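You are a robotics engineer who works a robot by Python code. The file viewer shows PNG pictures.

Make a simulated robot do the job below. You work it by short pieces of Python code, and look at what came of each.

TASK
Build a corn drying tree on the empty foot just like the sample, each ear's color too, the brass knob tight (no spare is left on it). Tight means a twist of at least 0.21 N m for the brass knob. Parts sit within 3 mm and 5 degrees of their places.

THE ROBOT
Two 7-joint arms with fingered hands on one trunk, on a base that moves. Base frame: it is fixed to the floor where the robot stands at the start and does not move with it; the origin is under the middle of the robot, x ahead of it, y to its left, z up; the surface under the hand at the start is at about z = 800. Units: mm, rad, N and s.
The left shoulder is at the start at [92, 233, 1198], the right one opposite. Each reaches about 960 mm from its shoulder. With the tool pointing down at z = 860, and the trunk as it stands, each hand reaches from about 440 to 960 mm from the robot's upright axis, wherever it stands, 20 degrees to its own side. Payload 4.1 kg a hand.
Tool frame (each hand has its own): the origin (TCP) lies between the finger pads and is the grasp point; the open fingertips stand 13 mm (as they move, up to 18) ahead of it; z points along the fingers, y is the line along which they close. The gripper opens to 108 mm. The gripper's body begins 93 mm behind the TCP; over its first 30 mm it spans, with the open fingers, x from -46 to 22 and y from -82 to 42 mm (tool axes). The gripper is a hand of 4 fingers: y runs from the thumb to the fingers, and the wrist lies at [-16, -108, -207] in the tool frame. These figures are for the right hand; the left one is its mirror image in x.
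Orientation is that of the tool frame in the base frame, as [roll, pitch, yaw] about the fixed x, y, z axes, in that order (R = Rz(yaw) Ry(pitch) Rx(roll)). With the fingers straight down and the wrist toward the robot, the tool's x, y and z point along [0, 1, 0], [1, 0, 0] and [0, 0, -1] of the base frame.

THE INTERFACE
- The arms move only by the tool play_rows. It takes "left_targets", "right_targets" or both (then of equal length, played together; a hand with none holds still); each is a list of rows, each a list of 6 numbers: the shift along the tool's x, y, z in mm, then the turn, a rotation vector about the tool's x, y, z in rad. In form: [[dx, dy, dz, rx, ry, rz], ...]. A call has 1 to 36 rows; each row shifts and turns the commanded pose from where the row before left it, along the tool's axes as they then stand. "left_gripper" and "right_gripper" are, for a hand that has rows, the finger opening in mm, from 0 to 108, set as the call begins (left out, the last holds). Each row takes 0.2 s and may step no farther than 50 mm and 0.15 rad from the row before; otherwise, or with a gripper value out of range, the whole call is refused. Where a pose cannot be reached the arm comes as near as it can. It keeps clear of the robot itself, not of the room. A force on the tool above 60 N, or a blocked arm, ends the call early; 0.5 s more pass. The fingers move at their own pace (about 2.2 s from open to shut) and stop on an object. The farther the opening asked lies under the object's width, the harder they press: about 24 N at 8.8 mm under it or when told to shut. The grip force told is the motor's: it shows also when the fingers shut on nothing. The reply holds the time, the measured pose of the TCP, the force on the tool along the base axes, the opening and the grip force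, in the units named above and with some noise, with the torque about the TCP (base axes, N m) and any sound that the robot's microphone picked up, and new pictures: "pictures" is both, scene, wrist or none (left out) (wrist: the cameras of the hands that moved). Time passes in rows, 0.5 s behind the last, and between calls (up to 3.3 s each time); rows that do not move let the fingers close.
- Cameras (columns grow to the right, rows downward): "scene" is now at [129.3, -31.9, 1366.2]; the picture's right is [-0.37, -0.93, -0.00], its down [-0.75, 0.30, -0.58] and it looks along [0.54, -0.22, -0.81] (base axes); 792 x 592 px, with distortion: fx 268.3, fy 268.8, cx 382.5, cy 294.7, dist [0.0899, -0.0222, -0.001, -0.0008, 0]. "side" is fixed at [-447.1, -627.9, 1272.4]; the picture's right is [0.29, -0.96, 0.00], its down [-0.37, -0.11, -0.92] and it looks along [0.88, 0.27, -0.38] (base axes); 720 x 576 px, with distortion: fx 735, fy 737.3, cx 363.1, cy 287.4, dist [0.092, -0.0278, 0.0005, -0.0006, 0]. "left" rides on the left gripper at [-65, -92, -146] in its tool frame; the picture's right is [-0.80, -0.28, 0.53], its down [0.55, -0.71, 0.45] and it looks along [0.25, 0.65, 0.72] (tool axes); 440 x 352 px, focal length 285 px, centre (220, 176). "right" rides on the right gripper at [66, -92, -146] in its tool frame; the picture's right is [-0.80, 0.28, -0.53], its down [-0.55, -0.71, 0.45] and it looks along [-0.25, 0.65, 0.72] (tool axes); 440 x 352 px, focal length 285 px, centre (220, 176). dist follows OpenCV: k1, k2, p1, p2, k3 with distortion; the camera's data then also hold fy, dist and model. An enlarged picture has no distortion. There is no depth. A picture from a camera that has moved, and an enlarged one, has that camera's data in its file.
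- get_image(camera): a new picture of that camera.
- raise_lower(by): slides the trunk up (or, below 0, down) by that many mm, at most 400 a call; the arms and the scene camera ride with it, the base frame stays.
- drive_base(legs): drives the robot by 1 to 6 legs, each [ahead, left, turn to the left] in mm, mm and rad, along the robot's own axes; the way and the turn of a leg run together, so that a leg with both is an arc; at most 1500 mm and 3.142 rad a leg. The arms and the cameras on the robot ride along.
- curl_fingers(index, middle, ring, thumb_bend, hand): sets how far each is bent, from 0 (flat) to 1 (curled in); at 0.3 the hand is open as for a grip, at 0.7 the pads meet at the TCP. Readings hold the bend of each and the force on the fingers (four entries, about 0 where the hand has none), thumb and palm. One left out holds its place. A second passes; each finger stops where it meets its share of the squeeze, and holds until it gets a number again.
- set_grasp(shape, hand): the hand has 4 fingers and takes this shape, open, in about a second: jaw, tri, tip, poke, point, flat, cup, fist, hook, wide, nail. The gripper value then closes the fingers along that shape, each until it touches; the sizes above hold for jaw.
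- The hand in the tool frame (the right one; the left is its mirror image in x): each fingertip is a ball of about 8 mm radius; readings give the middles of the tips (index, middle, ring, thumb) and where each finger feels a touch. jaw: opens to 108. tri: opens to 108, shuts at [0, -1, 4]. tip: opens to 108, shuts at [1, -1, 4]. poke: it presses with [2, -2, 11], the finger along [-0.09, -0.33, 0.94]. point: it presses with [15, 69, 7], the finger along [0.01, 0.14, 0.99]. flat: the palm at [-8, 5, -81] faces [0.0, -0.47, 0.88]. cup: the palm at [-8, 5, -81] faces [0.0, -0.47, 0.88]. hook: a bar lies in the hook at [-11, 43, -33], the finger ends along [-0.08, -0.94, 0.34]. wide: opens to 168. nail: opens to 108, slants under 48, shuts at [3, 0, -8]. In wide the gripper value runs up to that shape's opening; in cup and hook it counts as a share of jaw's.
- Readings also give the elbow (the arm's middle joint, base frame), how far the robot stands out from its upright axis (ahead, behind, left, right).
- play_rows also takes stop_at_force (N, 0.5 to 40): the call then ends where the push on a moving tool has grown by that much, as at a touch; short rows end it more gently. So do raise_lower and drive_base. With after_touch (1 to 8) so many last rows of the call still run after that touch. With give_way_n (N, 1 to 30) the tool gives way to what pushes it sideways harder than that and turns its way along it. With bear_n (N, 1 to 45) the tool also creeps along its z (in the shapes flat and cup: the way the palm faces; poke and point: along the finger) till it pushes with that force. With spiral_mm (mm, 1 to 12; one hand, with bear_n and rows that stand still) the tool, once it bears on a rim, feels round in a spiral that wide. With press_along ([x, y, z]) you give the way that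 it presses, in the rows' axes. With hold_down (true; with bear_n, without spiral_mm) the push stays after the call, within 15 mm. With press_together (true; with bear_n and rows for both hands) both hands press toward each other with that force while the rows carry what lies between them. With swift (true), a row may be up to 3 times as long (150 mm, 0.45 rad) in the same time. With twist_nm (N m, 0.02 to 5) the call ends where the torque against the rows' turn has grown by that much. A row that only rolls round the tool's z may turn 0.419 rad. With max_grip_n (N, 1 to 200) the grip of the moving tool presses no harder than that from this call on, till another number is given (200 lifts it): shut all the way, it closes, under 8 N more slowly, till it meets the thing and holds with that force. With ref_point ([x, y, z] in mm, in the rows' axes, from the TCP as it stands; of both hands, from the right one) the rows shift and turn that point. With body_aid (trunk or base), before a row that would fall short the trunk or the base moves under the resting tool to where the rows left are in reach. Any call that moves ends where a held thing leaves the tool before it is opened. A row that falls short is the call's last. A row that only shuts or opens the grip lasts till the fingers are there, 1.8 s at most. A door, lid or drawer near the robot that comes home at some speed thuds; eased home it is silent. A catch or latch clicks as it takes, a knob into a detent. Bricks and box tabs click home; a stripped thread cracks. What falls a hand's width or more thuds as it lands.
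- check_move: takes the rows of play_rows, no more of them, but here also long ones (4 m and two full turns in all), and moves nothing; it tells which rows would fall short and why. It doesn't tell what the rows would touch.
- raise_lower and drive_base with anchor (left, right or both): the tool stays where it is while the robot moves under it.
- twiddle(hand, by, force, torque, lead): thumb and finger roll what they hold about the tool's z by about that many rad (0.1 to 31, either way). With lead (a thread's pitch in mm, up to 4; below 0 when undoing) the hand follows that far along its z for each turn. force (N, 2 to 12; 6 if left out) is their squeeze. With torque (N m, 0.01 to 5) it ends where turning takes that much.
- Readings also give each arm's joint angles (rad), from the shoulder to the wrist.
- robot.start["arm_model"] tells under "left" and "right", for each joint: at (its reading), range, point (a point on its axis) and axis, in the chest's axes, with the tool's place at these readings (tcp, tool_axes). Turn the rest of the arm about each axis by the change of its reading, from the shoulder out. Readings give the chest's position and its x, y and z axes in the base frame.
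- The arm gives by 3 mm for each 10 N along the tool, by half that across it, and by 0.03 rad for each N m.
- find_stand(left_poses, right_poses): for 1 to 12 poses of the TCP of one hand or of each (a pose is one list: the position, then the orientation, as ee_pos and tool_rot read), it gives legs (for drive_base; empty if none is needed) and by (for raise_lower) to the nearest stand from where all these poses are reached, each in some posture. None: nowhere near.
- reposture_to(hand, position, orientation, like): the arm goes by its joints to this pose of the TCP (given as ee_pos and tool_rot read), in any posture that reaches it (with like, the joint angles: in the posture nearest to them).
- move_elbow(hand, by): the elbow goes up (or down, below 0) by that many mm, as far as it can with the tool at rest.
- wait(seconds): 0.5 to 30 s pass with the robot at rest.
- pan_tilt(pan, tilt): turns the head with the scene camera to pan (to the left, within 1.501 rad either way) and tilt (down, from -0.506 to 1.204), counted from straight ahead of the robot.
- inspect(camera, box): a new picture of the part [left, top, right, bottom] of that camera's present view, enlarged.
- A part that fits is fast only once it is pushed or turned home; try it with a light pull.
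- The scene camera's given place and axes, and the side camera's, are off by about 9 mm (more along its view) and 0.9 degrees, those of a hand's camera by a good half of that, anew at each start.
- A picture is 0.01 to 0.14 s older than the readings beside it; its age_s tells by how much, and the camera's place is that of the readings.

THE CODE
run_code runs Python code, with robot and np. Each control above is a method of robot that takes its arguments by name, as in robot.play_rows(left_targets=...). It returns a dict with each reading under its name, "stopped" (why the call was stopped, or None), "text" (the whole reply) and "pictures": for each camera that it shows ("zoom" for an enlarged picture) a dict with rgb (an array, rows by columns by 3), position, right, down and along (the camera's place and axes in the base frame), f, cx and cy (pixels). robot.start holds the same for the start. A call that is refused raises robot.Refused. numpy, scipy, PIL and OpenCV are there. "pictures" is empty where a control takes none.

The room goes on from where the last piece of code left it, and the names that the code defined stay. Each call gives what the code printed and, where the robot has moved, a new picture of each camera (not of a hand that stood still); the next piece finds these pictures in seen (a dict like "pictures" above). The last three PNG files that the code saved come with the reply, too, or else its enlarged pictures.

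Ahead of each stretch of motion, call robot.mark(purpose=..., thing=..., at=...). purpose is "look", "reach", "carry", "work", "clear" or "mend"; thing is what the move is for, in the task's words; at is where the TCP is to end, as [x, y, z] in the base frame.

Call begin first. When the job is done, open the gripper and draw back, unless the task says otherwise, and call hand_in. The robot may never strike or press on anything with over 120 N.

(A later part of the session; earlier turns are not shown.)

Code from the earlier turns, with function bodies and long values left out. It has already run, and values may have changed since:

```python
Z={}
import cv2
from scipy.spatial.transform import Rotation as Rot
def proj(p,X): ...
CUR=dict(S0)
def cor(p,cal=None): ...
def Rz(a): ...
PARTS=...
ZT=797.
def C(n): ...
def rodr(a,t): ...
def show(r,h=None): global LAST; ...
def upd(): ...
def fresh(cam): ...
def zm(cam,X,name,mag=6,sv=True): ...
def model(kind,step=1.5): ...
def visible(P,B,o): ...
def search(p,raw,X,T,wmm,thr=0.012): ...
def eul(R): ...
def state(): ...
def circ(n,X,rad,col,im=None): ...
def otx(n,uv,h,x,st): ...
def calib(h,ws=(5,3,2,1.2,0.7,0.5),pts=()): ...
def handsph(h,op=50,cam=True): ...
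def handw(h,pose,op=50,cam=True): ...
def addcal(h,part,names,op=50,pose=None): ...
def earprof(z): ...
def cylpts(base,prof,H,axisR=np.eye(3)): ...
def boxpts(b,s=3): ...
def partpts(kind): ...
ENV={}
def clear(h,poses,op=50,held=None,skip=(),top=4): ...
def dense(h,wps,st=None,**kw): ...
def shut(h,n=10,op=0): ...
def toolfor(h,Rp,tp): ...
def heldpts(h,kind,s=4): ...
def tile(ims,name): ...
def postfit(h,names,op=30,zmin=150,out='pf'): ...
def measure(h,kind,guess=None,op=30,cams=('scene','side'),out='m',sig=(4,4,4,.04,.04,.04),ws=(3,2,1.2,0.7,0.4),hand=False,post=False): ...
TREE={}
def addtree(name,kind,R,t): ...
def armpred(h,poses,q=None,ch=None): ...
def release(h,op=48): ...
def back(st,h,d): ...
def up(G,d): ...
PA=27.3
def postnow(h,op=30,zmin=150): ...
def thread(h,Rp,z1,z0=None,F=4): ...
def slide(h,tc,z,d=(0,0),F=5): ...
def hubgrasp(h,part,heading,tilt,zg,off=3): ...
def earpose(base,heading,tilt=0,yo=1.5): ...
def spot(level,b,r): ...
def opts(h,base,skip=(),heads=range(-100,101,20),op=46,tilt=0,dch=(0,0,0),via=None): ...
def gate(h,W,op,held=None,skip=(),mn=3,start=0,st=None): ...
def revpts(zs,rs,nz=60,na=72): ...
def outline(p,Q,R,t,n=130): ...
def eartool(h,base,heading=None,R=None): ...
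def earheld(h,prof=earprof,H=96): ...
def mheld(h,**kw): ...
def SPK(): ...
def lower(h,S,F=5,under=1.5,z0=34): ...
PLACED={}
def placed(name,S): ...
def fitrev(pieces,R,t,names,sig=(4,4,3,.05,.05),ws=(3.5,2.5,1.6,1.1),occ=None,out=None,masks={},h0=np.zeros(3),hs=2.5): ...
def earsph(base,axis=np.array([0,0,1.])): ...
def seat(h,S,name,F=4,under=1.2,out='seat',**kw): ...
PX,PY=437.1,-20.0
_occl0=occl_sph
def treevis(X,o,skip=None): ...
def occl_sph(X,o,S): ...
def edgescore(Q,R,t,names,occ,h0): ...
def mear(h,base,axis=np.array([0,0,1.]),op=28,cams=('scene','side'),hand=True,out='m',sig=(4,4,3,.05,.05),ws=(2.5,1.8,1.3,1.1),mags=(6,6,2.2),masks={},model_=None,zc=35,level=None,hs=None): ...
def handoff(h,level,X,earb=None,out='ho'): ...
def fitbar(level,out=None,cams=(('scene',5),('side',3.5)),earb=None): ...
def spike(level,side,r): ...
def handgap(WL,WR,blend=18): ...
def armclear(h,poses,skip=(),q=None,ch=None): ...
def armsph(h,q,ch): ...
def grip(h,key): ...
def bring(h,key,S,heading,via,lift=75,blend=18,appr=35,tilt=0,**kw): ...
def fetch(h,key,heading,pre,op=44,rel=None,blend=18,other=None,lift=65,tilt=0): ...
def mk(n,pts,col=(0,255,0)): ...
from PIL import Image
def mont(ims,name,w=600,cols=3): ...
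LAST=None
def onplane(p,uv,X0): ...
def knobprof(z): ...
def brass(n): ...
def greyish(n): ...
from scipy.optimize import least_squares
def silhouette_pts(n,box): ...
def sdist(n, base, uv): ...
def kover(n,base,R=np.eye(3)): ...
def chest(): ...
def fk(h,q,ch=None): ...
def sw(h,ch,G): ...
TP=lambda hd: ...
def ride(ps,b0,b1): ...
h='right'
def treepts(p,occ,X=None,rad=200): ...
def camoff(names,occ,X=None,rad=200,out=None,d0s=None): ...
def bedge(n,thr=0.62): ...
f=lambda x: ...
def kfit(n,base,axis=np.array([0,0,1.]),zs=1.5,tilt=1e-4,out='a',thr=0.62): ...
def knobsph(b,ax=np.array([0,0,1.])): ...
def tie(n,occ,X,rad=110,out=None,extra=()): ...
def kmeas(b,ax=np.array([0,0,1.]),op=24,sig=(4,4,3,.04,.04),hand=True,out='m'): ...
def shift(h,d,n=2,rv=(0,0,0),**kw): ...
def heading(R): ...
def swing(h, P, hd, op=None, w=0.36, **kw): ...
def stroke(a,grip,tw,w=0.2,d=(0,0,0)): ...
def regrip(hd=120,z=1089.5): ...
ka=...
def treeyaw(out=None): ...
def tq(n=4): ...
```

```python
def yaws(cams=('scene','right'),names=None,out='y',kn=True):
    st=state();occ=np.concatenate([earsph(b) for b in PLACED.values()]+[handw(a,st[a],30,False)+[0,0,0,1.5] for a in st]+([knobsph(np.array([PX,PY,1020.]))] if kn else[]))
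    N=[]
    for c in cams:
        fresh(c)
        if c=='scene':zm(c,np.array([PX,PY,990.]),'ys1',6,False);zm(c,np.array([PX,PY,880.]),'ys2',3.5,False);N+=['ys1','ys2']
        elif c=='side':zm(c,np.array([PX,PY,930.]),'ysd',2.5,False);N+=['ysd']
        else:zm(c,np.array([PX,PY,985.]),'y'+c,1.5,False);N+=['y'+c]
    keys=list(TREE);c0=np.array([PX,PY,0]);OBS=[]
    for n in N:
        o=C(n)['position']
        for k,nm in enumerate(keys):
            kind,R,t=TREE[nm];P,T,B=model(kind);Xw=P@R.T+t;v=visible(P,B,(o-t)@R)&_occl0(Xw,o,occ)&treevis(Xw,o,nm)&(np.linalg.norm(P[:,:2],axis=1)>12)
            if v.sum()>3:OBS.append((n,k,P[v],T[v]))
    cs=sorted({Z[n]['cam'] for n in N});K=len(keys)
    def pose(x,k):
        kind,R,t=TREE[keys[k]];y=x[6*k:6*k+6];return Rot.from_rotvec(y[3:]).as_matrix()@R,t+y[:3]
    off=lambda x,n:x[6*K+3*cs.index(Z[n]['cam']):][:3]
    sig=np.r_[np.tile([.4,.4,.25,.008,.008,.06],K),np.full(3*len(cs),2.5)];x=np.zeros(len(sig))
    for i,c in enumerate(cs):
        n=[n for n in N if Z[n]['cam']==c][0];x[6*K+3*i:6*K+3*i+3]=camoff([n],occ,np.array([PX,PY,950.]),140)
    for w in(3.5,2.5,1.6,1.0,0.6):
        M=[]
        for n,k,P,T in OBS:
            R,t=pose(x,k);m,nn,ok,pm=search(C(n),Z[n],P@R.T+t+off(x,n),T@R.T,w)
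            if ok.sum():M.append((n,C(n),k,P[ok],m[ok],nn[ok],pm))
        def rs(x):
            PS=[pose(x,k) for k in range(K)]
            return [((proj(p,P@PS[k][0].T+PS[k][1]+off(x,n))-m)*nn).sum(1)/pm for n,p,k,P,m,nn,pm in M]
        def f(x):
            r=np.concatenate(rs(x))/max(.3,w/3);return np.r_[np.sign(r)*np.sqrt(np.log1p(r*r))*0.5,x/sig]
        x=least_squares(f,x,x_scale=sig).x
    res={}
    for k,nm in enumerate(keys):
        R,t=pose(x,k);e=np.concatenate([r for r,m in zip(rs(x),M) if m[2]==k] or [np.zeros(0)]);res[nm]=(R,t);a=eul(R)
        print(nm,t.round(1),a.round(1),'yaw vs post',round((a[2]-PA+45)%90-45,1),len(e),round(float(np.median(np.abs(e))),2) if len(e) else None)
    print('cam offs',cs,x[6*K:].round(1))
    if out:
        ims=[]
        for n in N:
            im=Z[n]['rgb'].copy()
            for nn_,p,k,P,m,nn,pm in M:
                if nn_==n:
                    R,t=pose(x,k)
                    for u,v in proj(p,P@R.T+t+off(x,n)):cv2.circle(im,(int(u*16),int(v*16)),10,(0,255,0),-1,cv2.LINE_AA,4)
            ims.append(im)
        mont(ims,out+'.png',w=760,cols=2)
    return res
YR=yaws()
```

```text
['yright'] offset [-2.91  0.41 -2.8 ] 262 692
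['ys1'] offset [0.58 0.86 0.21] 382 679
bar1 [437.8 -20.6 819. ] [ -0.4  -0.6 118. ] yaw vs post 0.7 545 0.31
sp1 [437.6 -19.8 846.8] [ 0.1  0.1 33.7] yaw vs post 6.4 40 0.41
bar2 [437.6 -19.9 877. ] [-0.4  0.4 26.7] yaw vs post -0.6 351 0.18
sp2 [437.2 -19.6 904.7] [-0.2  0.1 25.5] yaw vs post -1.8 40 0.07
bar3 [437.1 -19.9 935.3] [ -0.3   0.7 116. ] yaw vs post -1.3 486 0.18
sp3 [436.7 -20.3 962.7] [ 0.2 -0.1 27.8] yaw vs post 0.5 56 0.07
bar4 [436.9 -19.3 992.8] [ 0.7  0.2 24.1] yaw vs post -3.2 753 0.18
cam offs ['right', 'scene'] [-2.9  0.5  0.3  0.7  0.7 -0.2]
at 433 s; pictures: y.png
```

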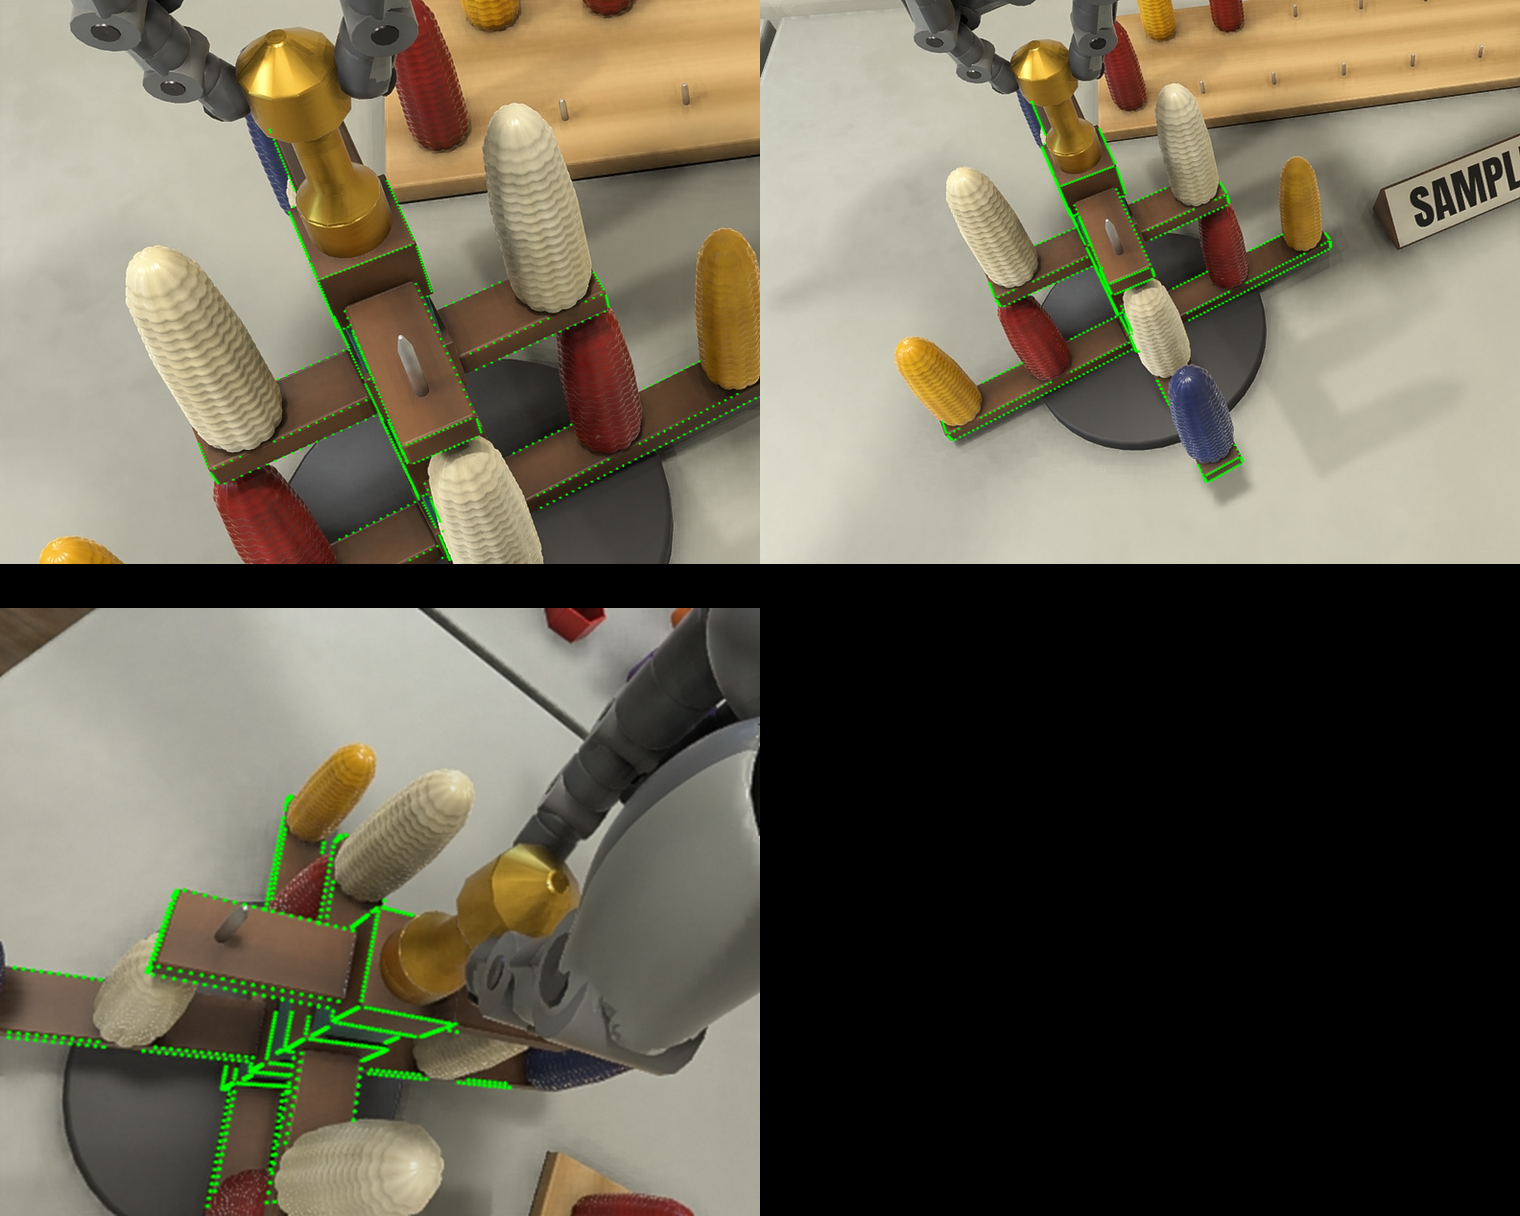

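```python
def turn(a,n,**kw):
    r=robot.play_rows(right_targets=[[0,0,0,0,0,a/n]]*n,**kw);global LAST;LAST=r
    print('t',r['time_s'],r['stopped'],'T',r['right_wrist_torque'],'F',r['right_ft_force'],'yaw',r['right_tool_rot'][2],'grip',r['right_grasp_force'],r.get('right_touch'),[ (k,r[k]) for k in r if 'sound' in k or 'hear' in k]);return r
r=turn(0.3,6,twist_nm=0.14)
YR=yaws(out='y')
```

```text
t 434.4 None T [-0.01, -0.02, 0.23] F [2.9, 1.1, -0.3] yaw 2.977 grip 22.5 [[0.7, 13.0, 4.8], None, None, [-0.4, -15.3, 2.9]] []
['yright'] offset [-0.06 -0.18 -2.45] 294 665
['ys1'] offset [0.57 1.04 0.22] 394 679
bar1 [437.8 -20.9 819. ] [ -0.2  -0.1 117.6] yaw vs post 0.3 583 0.26
sp1 [437.3 -20.1 846.8] [ 0.2 -0.  31.4] yaw vs post 4.1 43 0.38
bar2 [437.6 -19.9 877. ] [-0.5  0.2 26.7] yaw vs post -0.6 314 0.13
sp2 [437.2 -19.6 904.7] [-0.1  0.  25.1] yaw vs post -2.2 48 0.08
bar3 [437.1 -19.8 935.2] [ -0.4   0.6 116.1] yaw vs post -1.2 488 0.19
sp3 [437.2 -20.  962.7] [ 0.2  0.  27.9] yaw vs post 0.6 48 0.09
bar4 [436.8 -19.3 992.8] [ 0.6  0.3 23.9] yaw vs post -3.4 743 0.17
cam offs ['right', 'scene'] [-0.5 -0.  -1.7  0.9  0.9 -0.4]
at 434 s; pictures: scene, right, side, y.png
```

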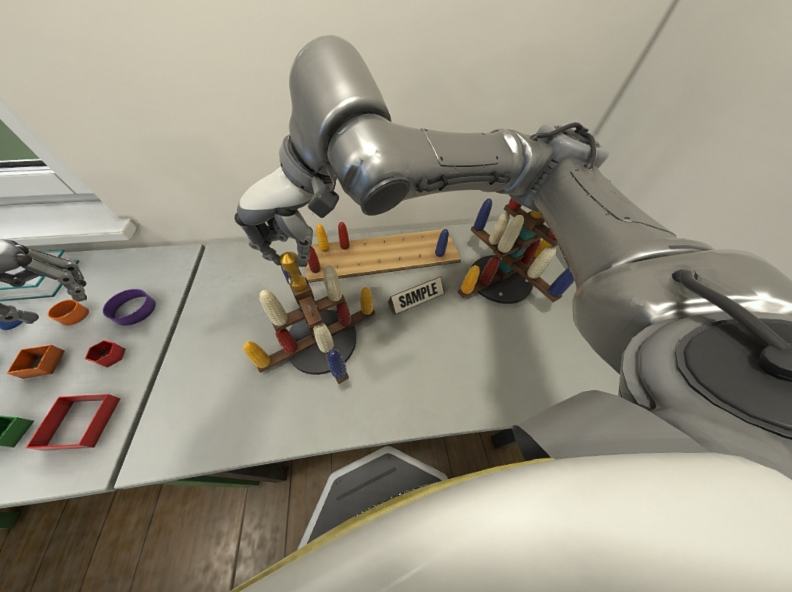

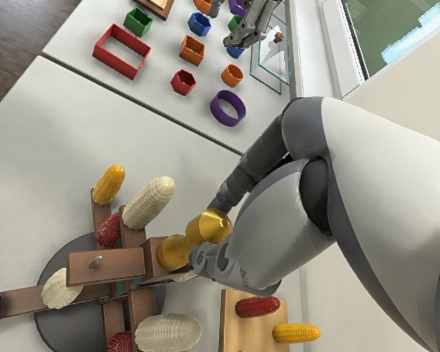

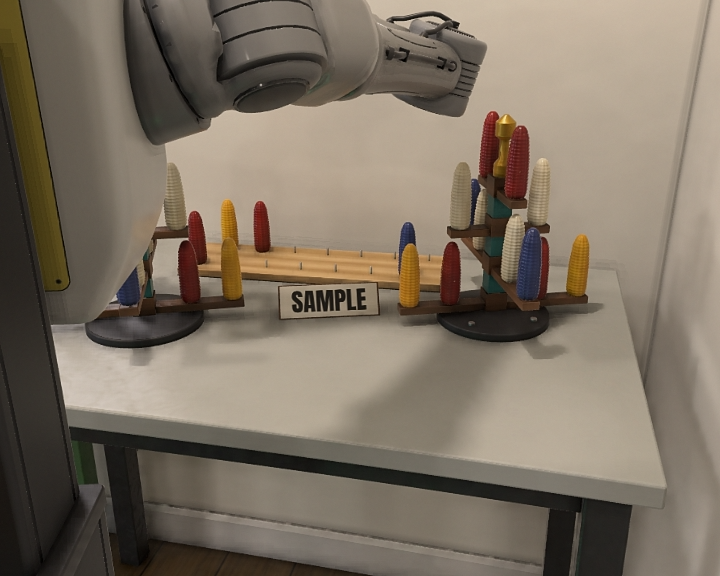

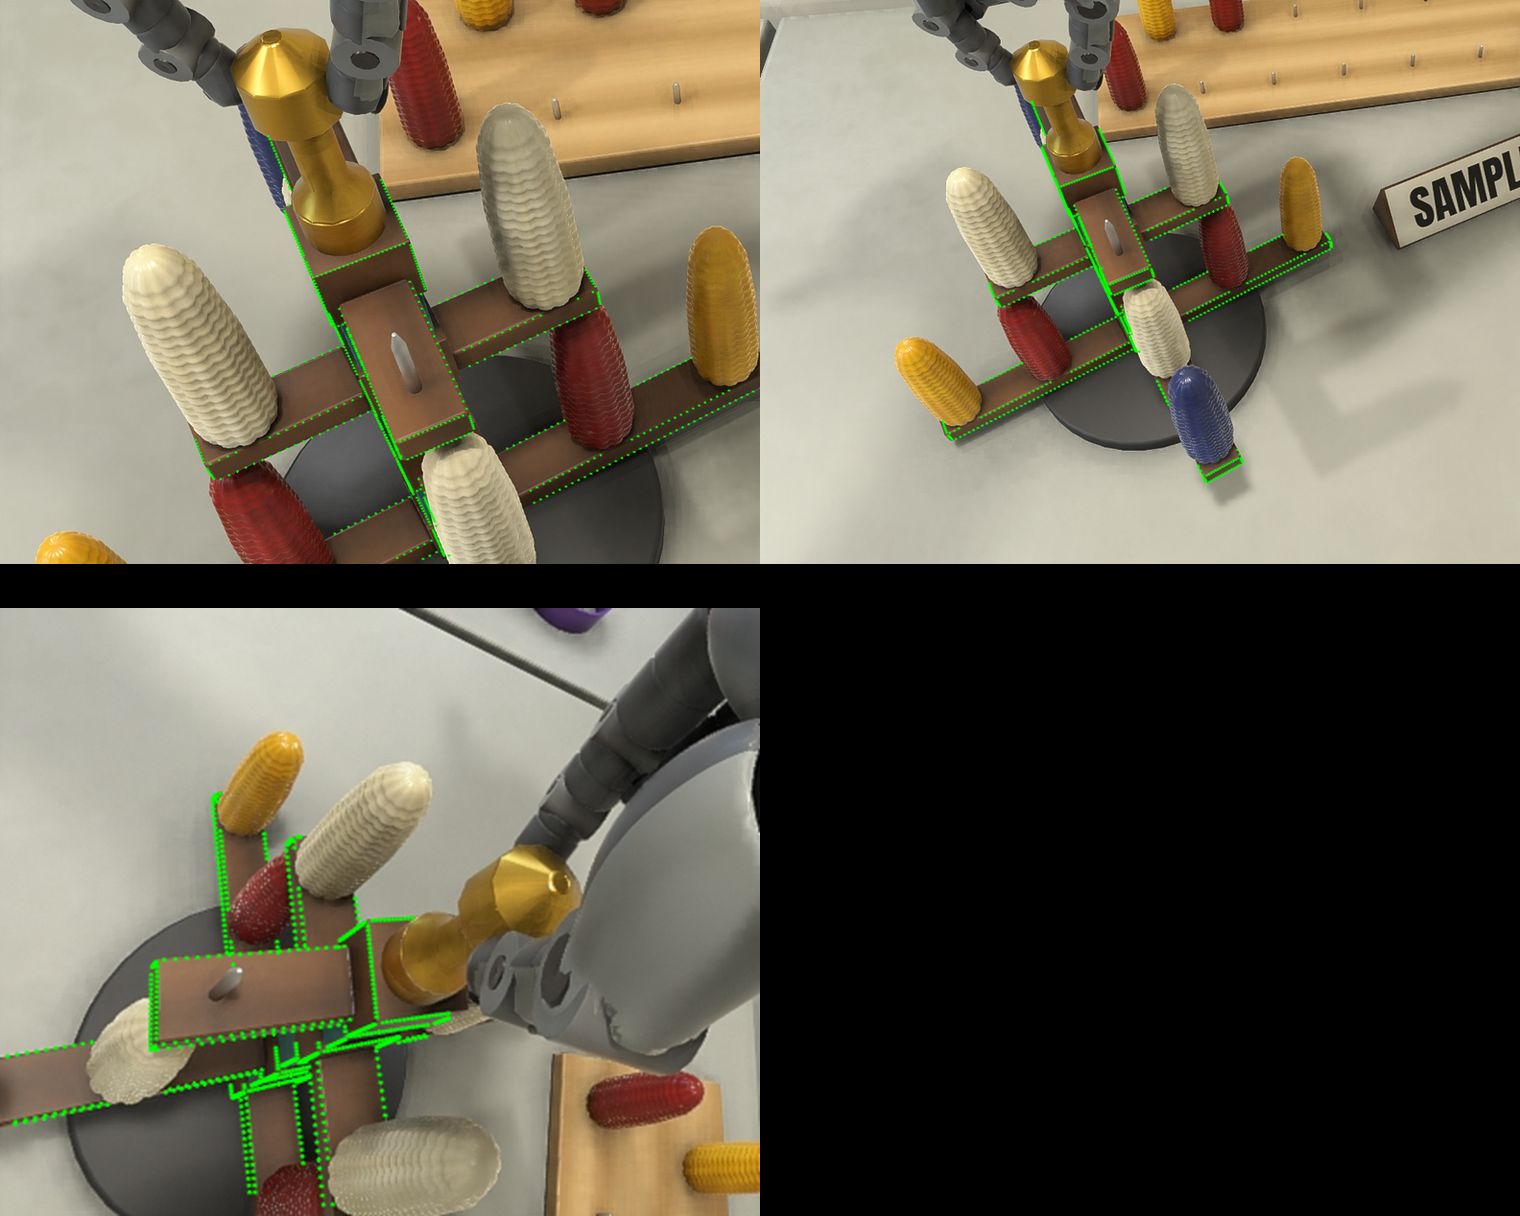

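```python
def headpic(n):
    r=robot.inspect(camera='right',box=[170,190,255,258]);Z[n]=r['pictures']['zoom'];return Z[n]['rgb']
a=headpic('hp0')
r=turn(0.5,8,twist_nm=0.14)
b=headpic('hp1')
TQ=[robot.wait(seconds=0.5)['right_wrist_torque'][2] for _ in range(2)];print(TQ)
mont([a,b],'a.png',w=660,cols=2)
YR=yaws(out='y')
```

```text
t 436.9 None T [0.04, 0.03, 0.27] F [-1.3, 2.5, 0.5] yaw 2.478 grip 21.9 [[-0.7, 12.2, 4.1], None, None, [-1.8, -15.2, 2.7]] []
[0.27, 0.26]
['yright'] offset [-1.03  2.33  0.63] 301 671
['ys1'] offset [0.63 0.73 0.23] 386 689
bar1 [437.4 -20.  819. ] [ -0.1  -0.1 117.6] yaw vs post 0.3 583 0.23
sp1 [437.3 -20.2 846.8] [ 0.2 -0.  33.9] yaw vs post 6.6 42 0.4
bar2 [437.8 -20.  877. ] [-0.5  0.2 26.6] yaw vs post -0.7 290 0.17
sp2 [437.2 -19.8 904.7] [-0.1 -0.  25.1] yaw vs post -2.2 48 0.08
bar3 [437.3 -19.9 935.2] [ -0.5   0.6 116. ] yaw vs post -1.3 508 0.21
sp3 [437.1 -20.1 962.7] [ 0.2 -0.  28.6] yaw vs post 1.3 48 0.13
bar4 [437.  -19.5 992.7] [ 0.7  0.4 23.7] yaw vs post -3.6 792 0.16
cam offs ['right', 'scene'] [-0.1  1.6 -2.6  0.7  0.9 -0.5]
at 438 s; pictures: scene, right, side, a.png, y.png
```

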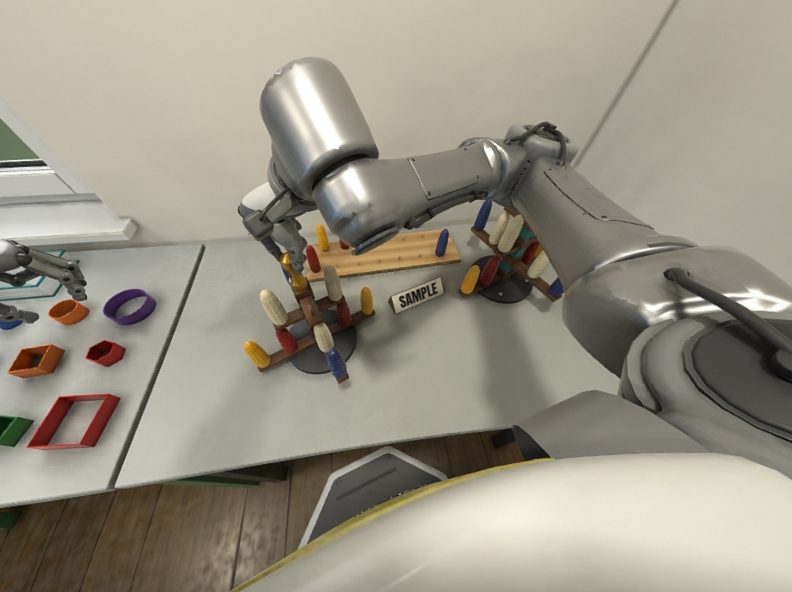

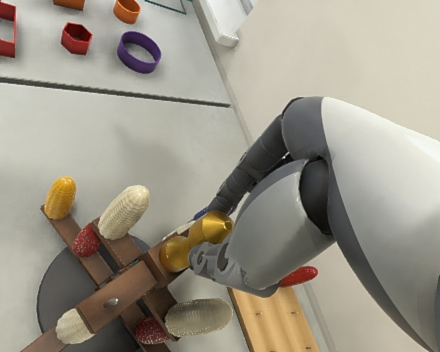

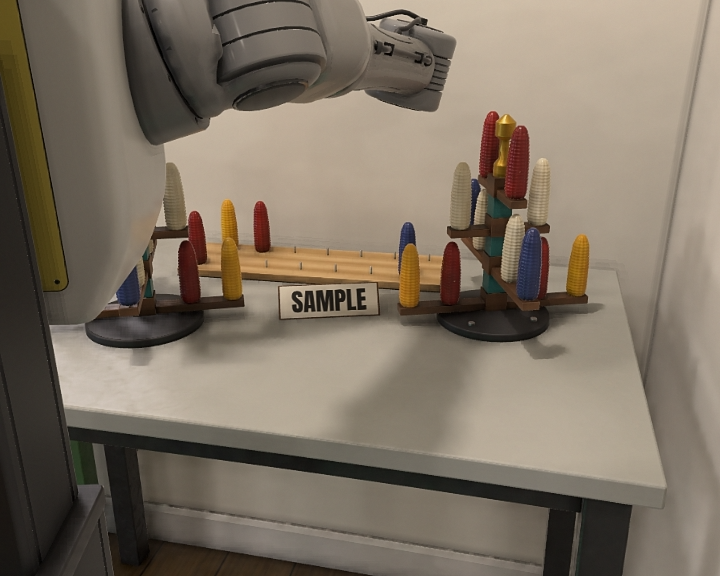

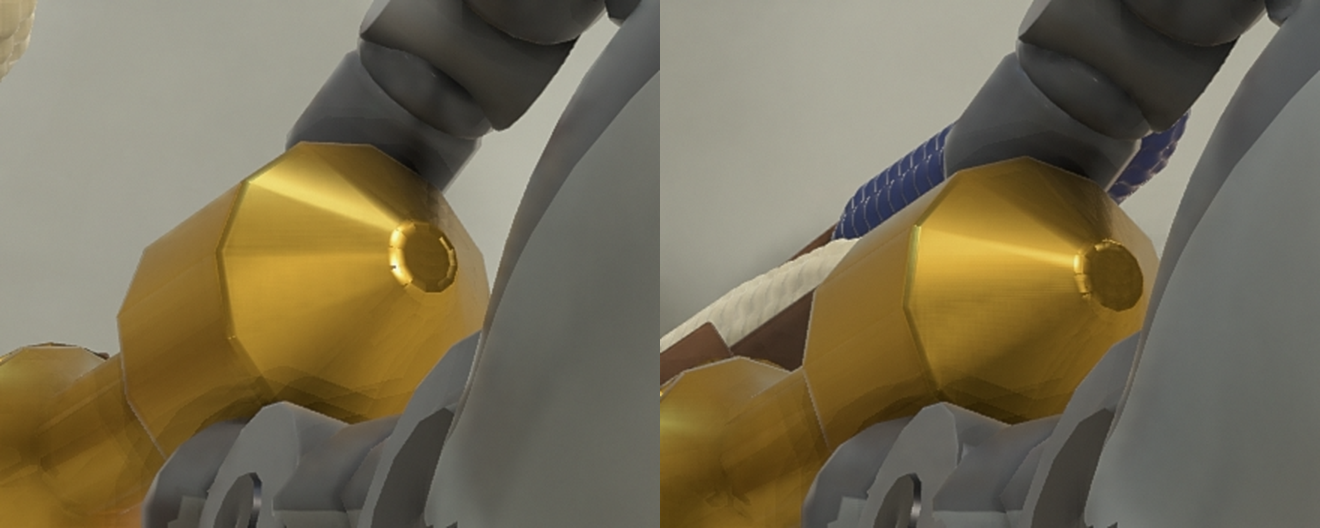

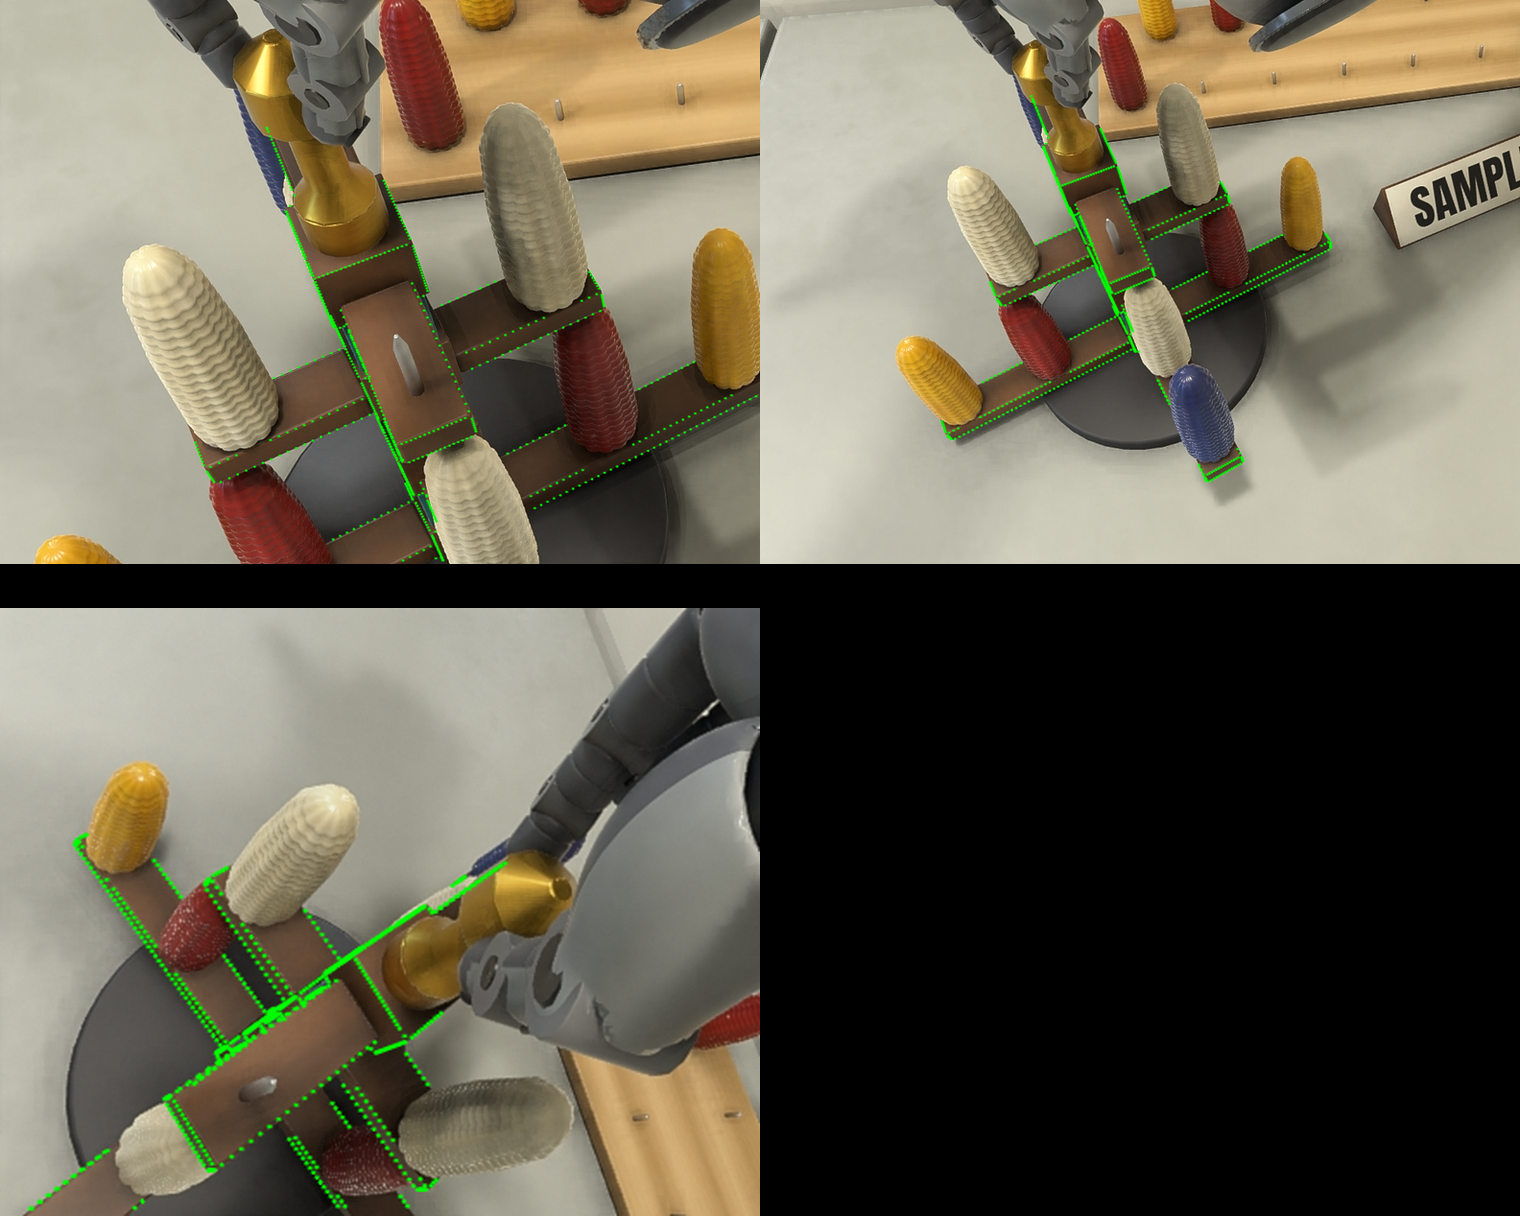

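```python
r=robot.play_rows(right_targets=[[0.]*6]+[[0,0,0,0,0,0.05]]*6,right_gripper=0,max_grip_n=30,twist_nm=0.14);show(r,h)
b2=headpic('hp2')
TQ=[robot.wait(seconds=0.5)['right_wrist_torque'][2] for _ in range(2)];print(TQ)
mont([b,b2],'a.png',w=660,cols=2)
YR=yaws(out='y')
```

```text
t 439.8 stopped: None
  right [434.9, -15.8, 1088.8] [3.142, -0.004, 2.183] F [-2.3, 10.1, -0.1] T [0.04, -0.04, 0.15] open 19.0 grip 23.5 ff [26.6, 0.0, 0.0, 0.0, 17.8, 0.0]
    q [1.272, 0.667, -1.016, 2.52, 0.941, -1.873, 1.609] elbow [526.2, -366.6, 1185.5] tips [[1.1, 16.0, 4.0], [-9.2, -2.4, -62.5], [-25.7, -5.2, -70.9], [-1.0, -18.8, 2.9]]
    right_touch [[-0.8, 11.9, 3.8], None, None, [-3.1, -13.2, 2.9]]
    right joints allow a turn about the tool's z of [1.222, -4.538]
[0.04, 0.01]
['yright'] offset [ 2.35 -1.2  -0.37] 247 742
['ys1'] offset [2.24 0.71 0.72] 179 687
bar1 [437.  -19.7 819. ] [  0.2   0.2 115.2] yaw vs post -2.1 523 0.24
sp1 [437.2 -19.8 846.8] [ 0.  -0.  25.4] yaw vs post -1.9 44 0.19
bar2 [437.7 -20.  877. ] [-0.1  0.3 25.9] yaw vs post -1.4 206 0.6
sp2 [437.5 -20.1 904.7] [ 0.1  0.1 28.9] yaw vs post 1.6 44 0.22
bar3 [436.9 -19.6 935.2] [ -0.4   0.9 113.7] yaw vs post -3.6 379 0.28
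sp3 [437.3 -20.2 962.7] [ 0.1  0.  24.5] yaw vs post -2.8 47 0.2
bar4 [437.4 -20.3 992.8] [ 1.2  0.  24.4] yaw vs post -2.9 550 0.33
cam offs ['right', 'scene'] [ 1.8 -2.1 -0.5  3.2 -1.3  0.4]
at 444 s; pictures: scene, right, side, a.png, y.png
```

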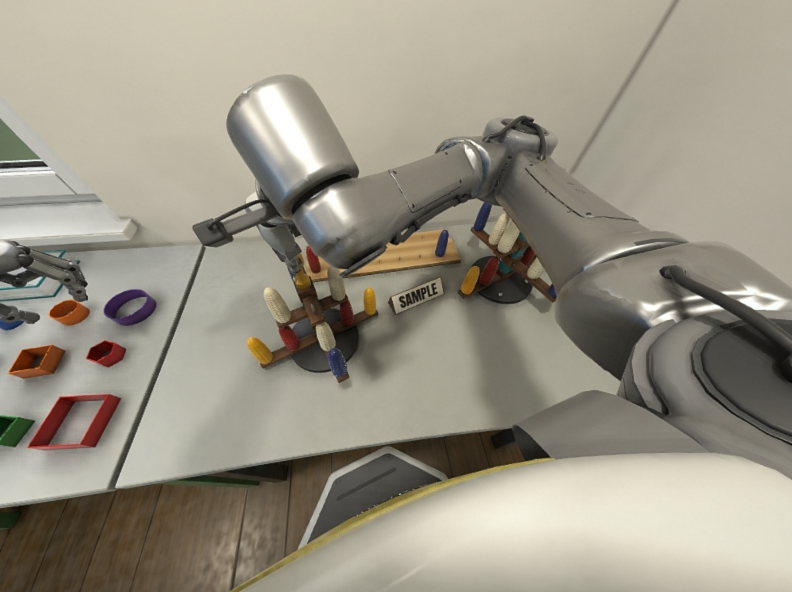

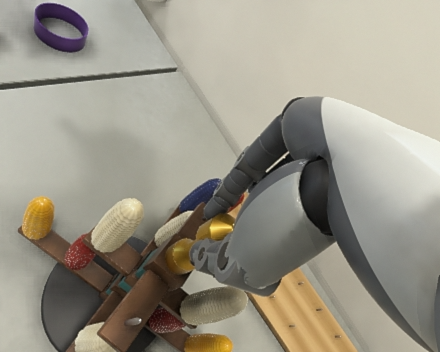

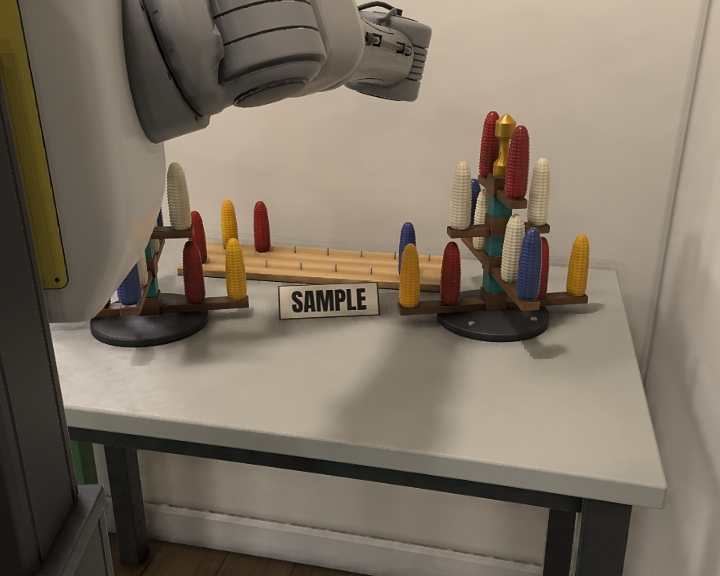

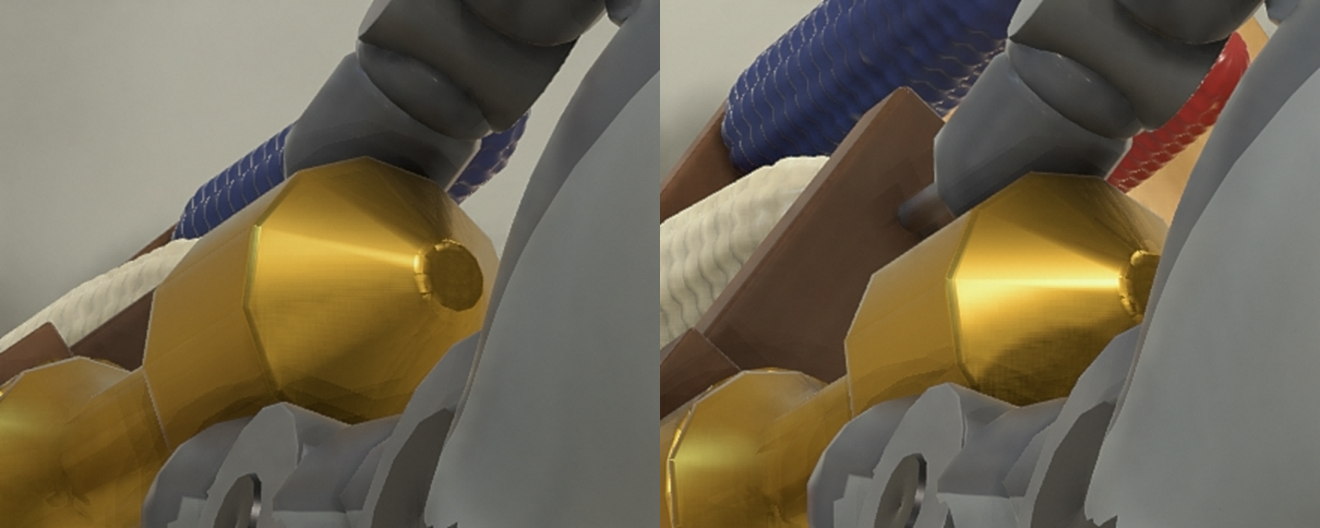

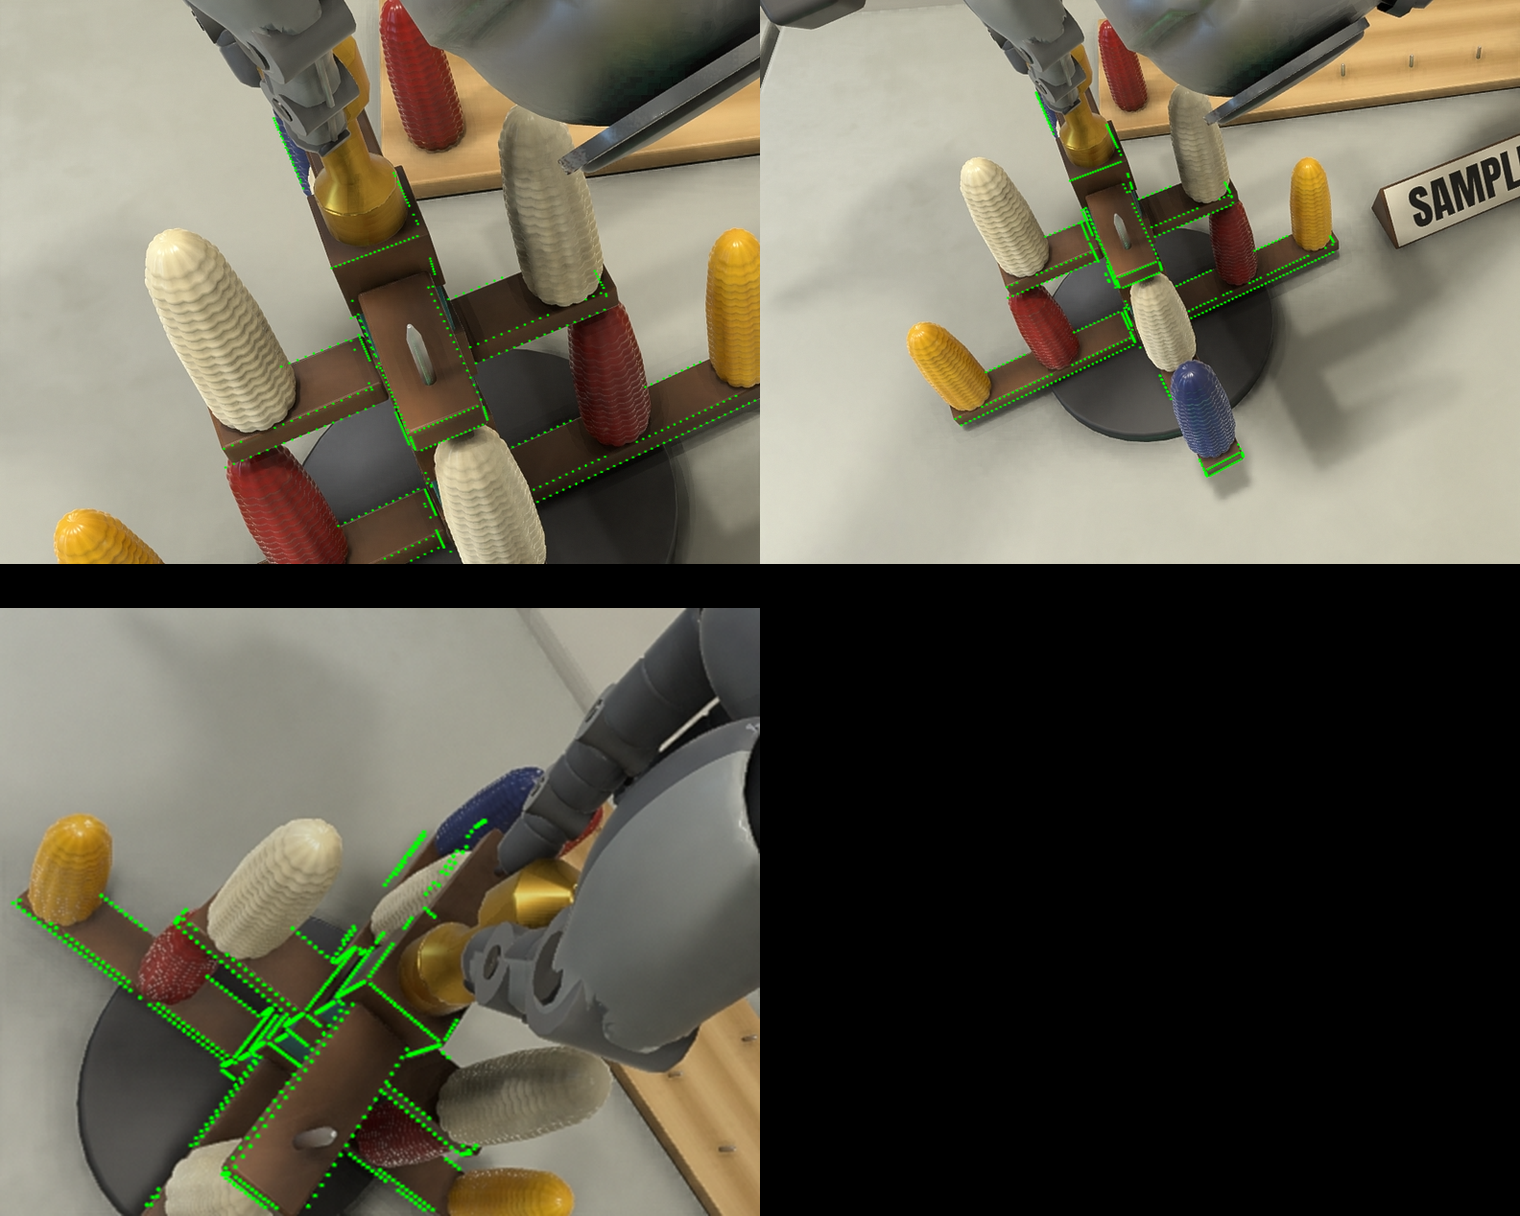

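```python
def treefit(cams=('scene','side'),x0=None,out='a',dS=np.array([0.55,0.85,0]),starts=None):
    st=state();N=[]
    for c in cams:
        fresh(c);zm(c,np.array([PX,PY,900.]),'t'+c,{'scene':3.5,'side':3.5}.get(c,1.3),False);N.append('t'+c)
        if c=='scene':Z['tscene']['position']=np.array(Z['tscene']['position'])-dS
    occ=np.concatenate([earsph(b) for b in PLACED.values()]+[knobsph(np.array([PX,PY,1020.]))]+[handw(a,st[a],30,False) for a in st])
    c0=np.array([PX,PY,ZT]);a=np.linspace(0,2*np.pi,240,endpoint=False);PT={}
    for n in N:
        P,T=treepts(C(n),occ);o=C(n)['position']
        Pf=np.c_[85*np.cos(a),85*np.sin(a),0*a]+c0;v=((Pf-c0)@(o-c0))>3000
        P=np.r_[P,Pf[v]];T=np.r_[T,np.c_[-np.sin(a),np.cos(a),0*a][v]]
        if n=='tside':uv=proj(cor(CUR['side']),P);k=(uv[:,0]>172)|(uv[:,1]>322)|((uv[:,1]>255)&(uv[:,0]>172-(uv[:,1]-235)*0.8));P,T=P[k],T[k]
        PT[n]=(P,T)
    tr=lambda Q,x:(Q-c0)@Rot.from_rotvec(x[3:]).as_matrix().T+c0+x[:3];best=None
    for x in starts or [np.array([dx,dy,0,0,0,np.radians(a0)]) for dx in(0,4,8) for dy in(-8,-4,0) for a0 in(0,-2.5)]:
        for w in(3.5,2.5,1.4,0.8):
            M=[]
            for n in N:
                P,T=PT[n];m,nn,ok,pm=search(C(n),Z[n],tr(P,x),T@Rot.from_rotvec(x[3:]).as_matrix().T,w);M.append((C(n),P[ok],m[ok],nn[ok],pm))
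            rs=lambda x:np.concatenate([((proj(p,tr(Q,x))-m)*nn).sum(1)/pm for p,Q,m,nn,pm in M])
            def f(x):
                r=rs(x)/max(.3,w/3);return np.r_[np.sign(r)*np.sqrt(np.log1p(r*r))*0.4,x/[30,30,.7,.01,.01,.3]]
            x=least_squares(f,x,x_scale=[1,1,1,.01,.01,.01]).x
        sc=(np.abs(rs(x))<0.5).sum()
        if best is None or sc>best[0]:best=(sc,x)
    x=best[1];print('tree shift',x[:3],'rot deg',np.degrees(x[3:]),best[0],sum(len(PT[n][0]) for n in N))
    if out:
        ims=[]
        for n in N:
            im=Z[n]['rgb'].copy()
            for u,v in proj(C(n),tr(PT[n][0],x)):cv2.circle(im,(int(u*16),int(v*16)),12,(0,255,0),-1,cv2.LINE_AA,4)
            ims.append(im)
        mont(ims,out+'.png',w=790,cols=2)
    return x
# parts as they were measured before the slide
def setpart(nm,yaw,t=None):
    kind,R,t0=TREE[nm];addtree(nm,kind,Rot.from_euler('z',yaw,degrees=True).as_matrix(),t0 if t is None else np.array(t))
setpart('bar1',117.6);setpart('bar2',26.7);setpart('bar3',116.05,[437.2,-19.9,935.0]);setpart('bar4',23.7,[436.9,-19.4,992.75])
x=treefit()
```

```text
tree shift [ 4.29 -5.    0.09] rot deg [ 0.22  0.06 -2.15] 1139 1502
at 444 s; pictures: a.png
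```

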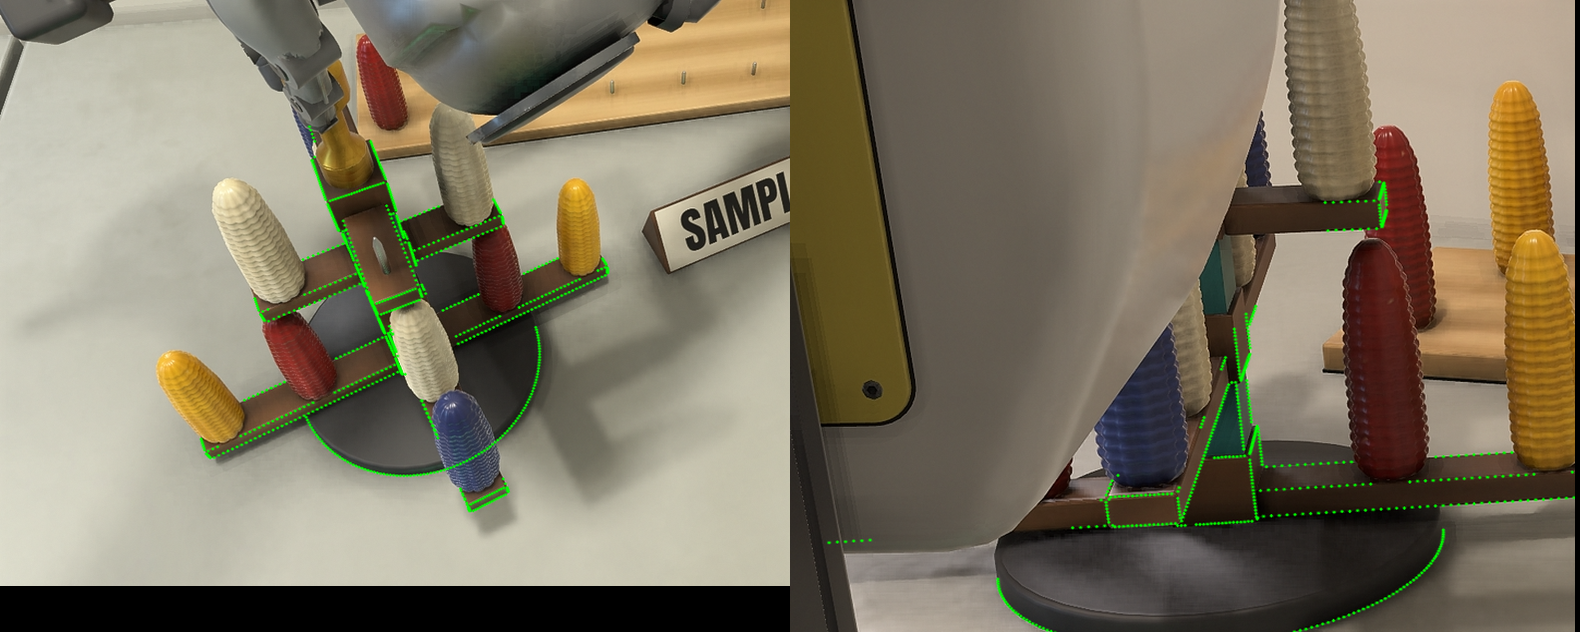

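```python
p,R=state()[h]
robot.mark(purpose='clear',thing='brass knob',at=(p+[0,0,45]).tolist())
r=show(release(h,48),h)
x=treefit(starts=[x])
def movetree(x):
    global PX,PY,PA
    c0=np.array([PX,PY,ZT]);Rz=rodr(np.array([0,0,1.]),x[5]);tr=lambda Q:(Q-c0)@Rz.T+c0+[x[0],x[1],0]
    for nm,(kind,R,t) in list(TREE.items()):addtree(nm,kind,Rz@R,tr(t))
    for nm,S_ in list(PLACED.items()):placed(nm,tr(S_))
    for k in('post','Tknob'):ENV[k]=tr(ENV[k])
    PX+=x[0];PY+=x[1];PA+=np.degrees(x[5]);PARTS['post']=['post',PX,PY,PA];print(PX,PY,PA)
movetree(x)
YR=yaws()
```

```text
t 445.4 stopped: None
  right [434.9, -18.2, 1088.6] [-3.14, 0.0, 2.176] F [-0.1, 0.0, 0.3] T [-0.02, 0.0, -0.02] open 47.4 grip 0.0 ff [0.0, 0.1, 0.1, 0.0, 0.1, 0.0]
    q [1.274, 0.665, -1.016, 2.52, 0.946, -1.88, 1.611] elbow [526.2, -366.6, 1185.5] tips [[-0.5, 30.9, 3.9], [-9.8, -4.2, -50.8], [-26.5, -7.9, -60.2], [-3.4, -32.2, 3.5]]
    left_mean force [-0.25, 0.02, -0.05]
    right_mean force [-0.46, 1.03, -0.41]
    right joints allow a turn about the tool's z of [1.222, -4.538]
tree shift [ 4.58 -5.53  0.09] rot deg [ 0.19  0.05 -2.15] 1152 1501
441.67956422663843 -25.530171056416815 25.148740043725233
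['yright'] offset [-1.44  0.36 -1.97] 405 738
['ys1'] offset [ 0.97  0.25 -0.52] 462 558
bar1 [442.1 -25.6 818.9] [ -0.1  -0.6 115.7] yaw vs post 0.5 580 0.27
sp1 [441.7 -25.5 846.8] [ 0.1 -0.  25.2] yaw vs post 0.0 45 0.47
bar2 [442.2 -25.4 877. ] [-0.3  0.2 24.3] yaw vs post -0.8 274 0.18
sp2 [441.9 -25.4 904.7] [ 0.  -0.  23.9] yaw vs post -1.2 35 0.21
bar3 [441.5 -25.4 935.1] [  0.5   0.1 114. ] yaw vs post -1.2 507 0.2
sp3 [441.6 -25.1 962.7] [-0.1  0.  23.6] yaw vs post -1.5 53 0.09
bar4 [441.4 -25.2 992.8] [ 0.1  0.3 21.8] yaw vs post -3.3 607 0.16
cam offs ['right', 'scene'] [-1.4  0.6 -2.3  0.6  0.3 -0.1]
at 445 s; pictures: scene, right, side, a.png, y.png
```

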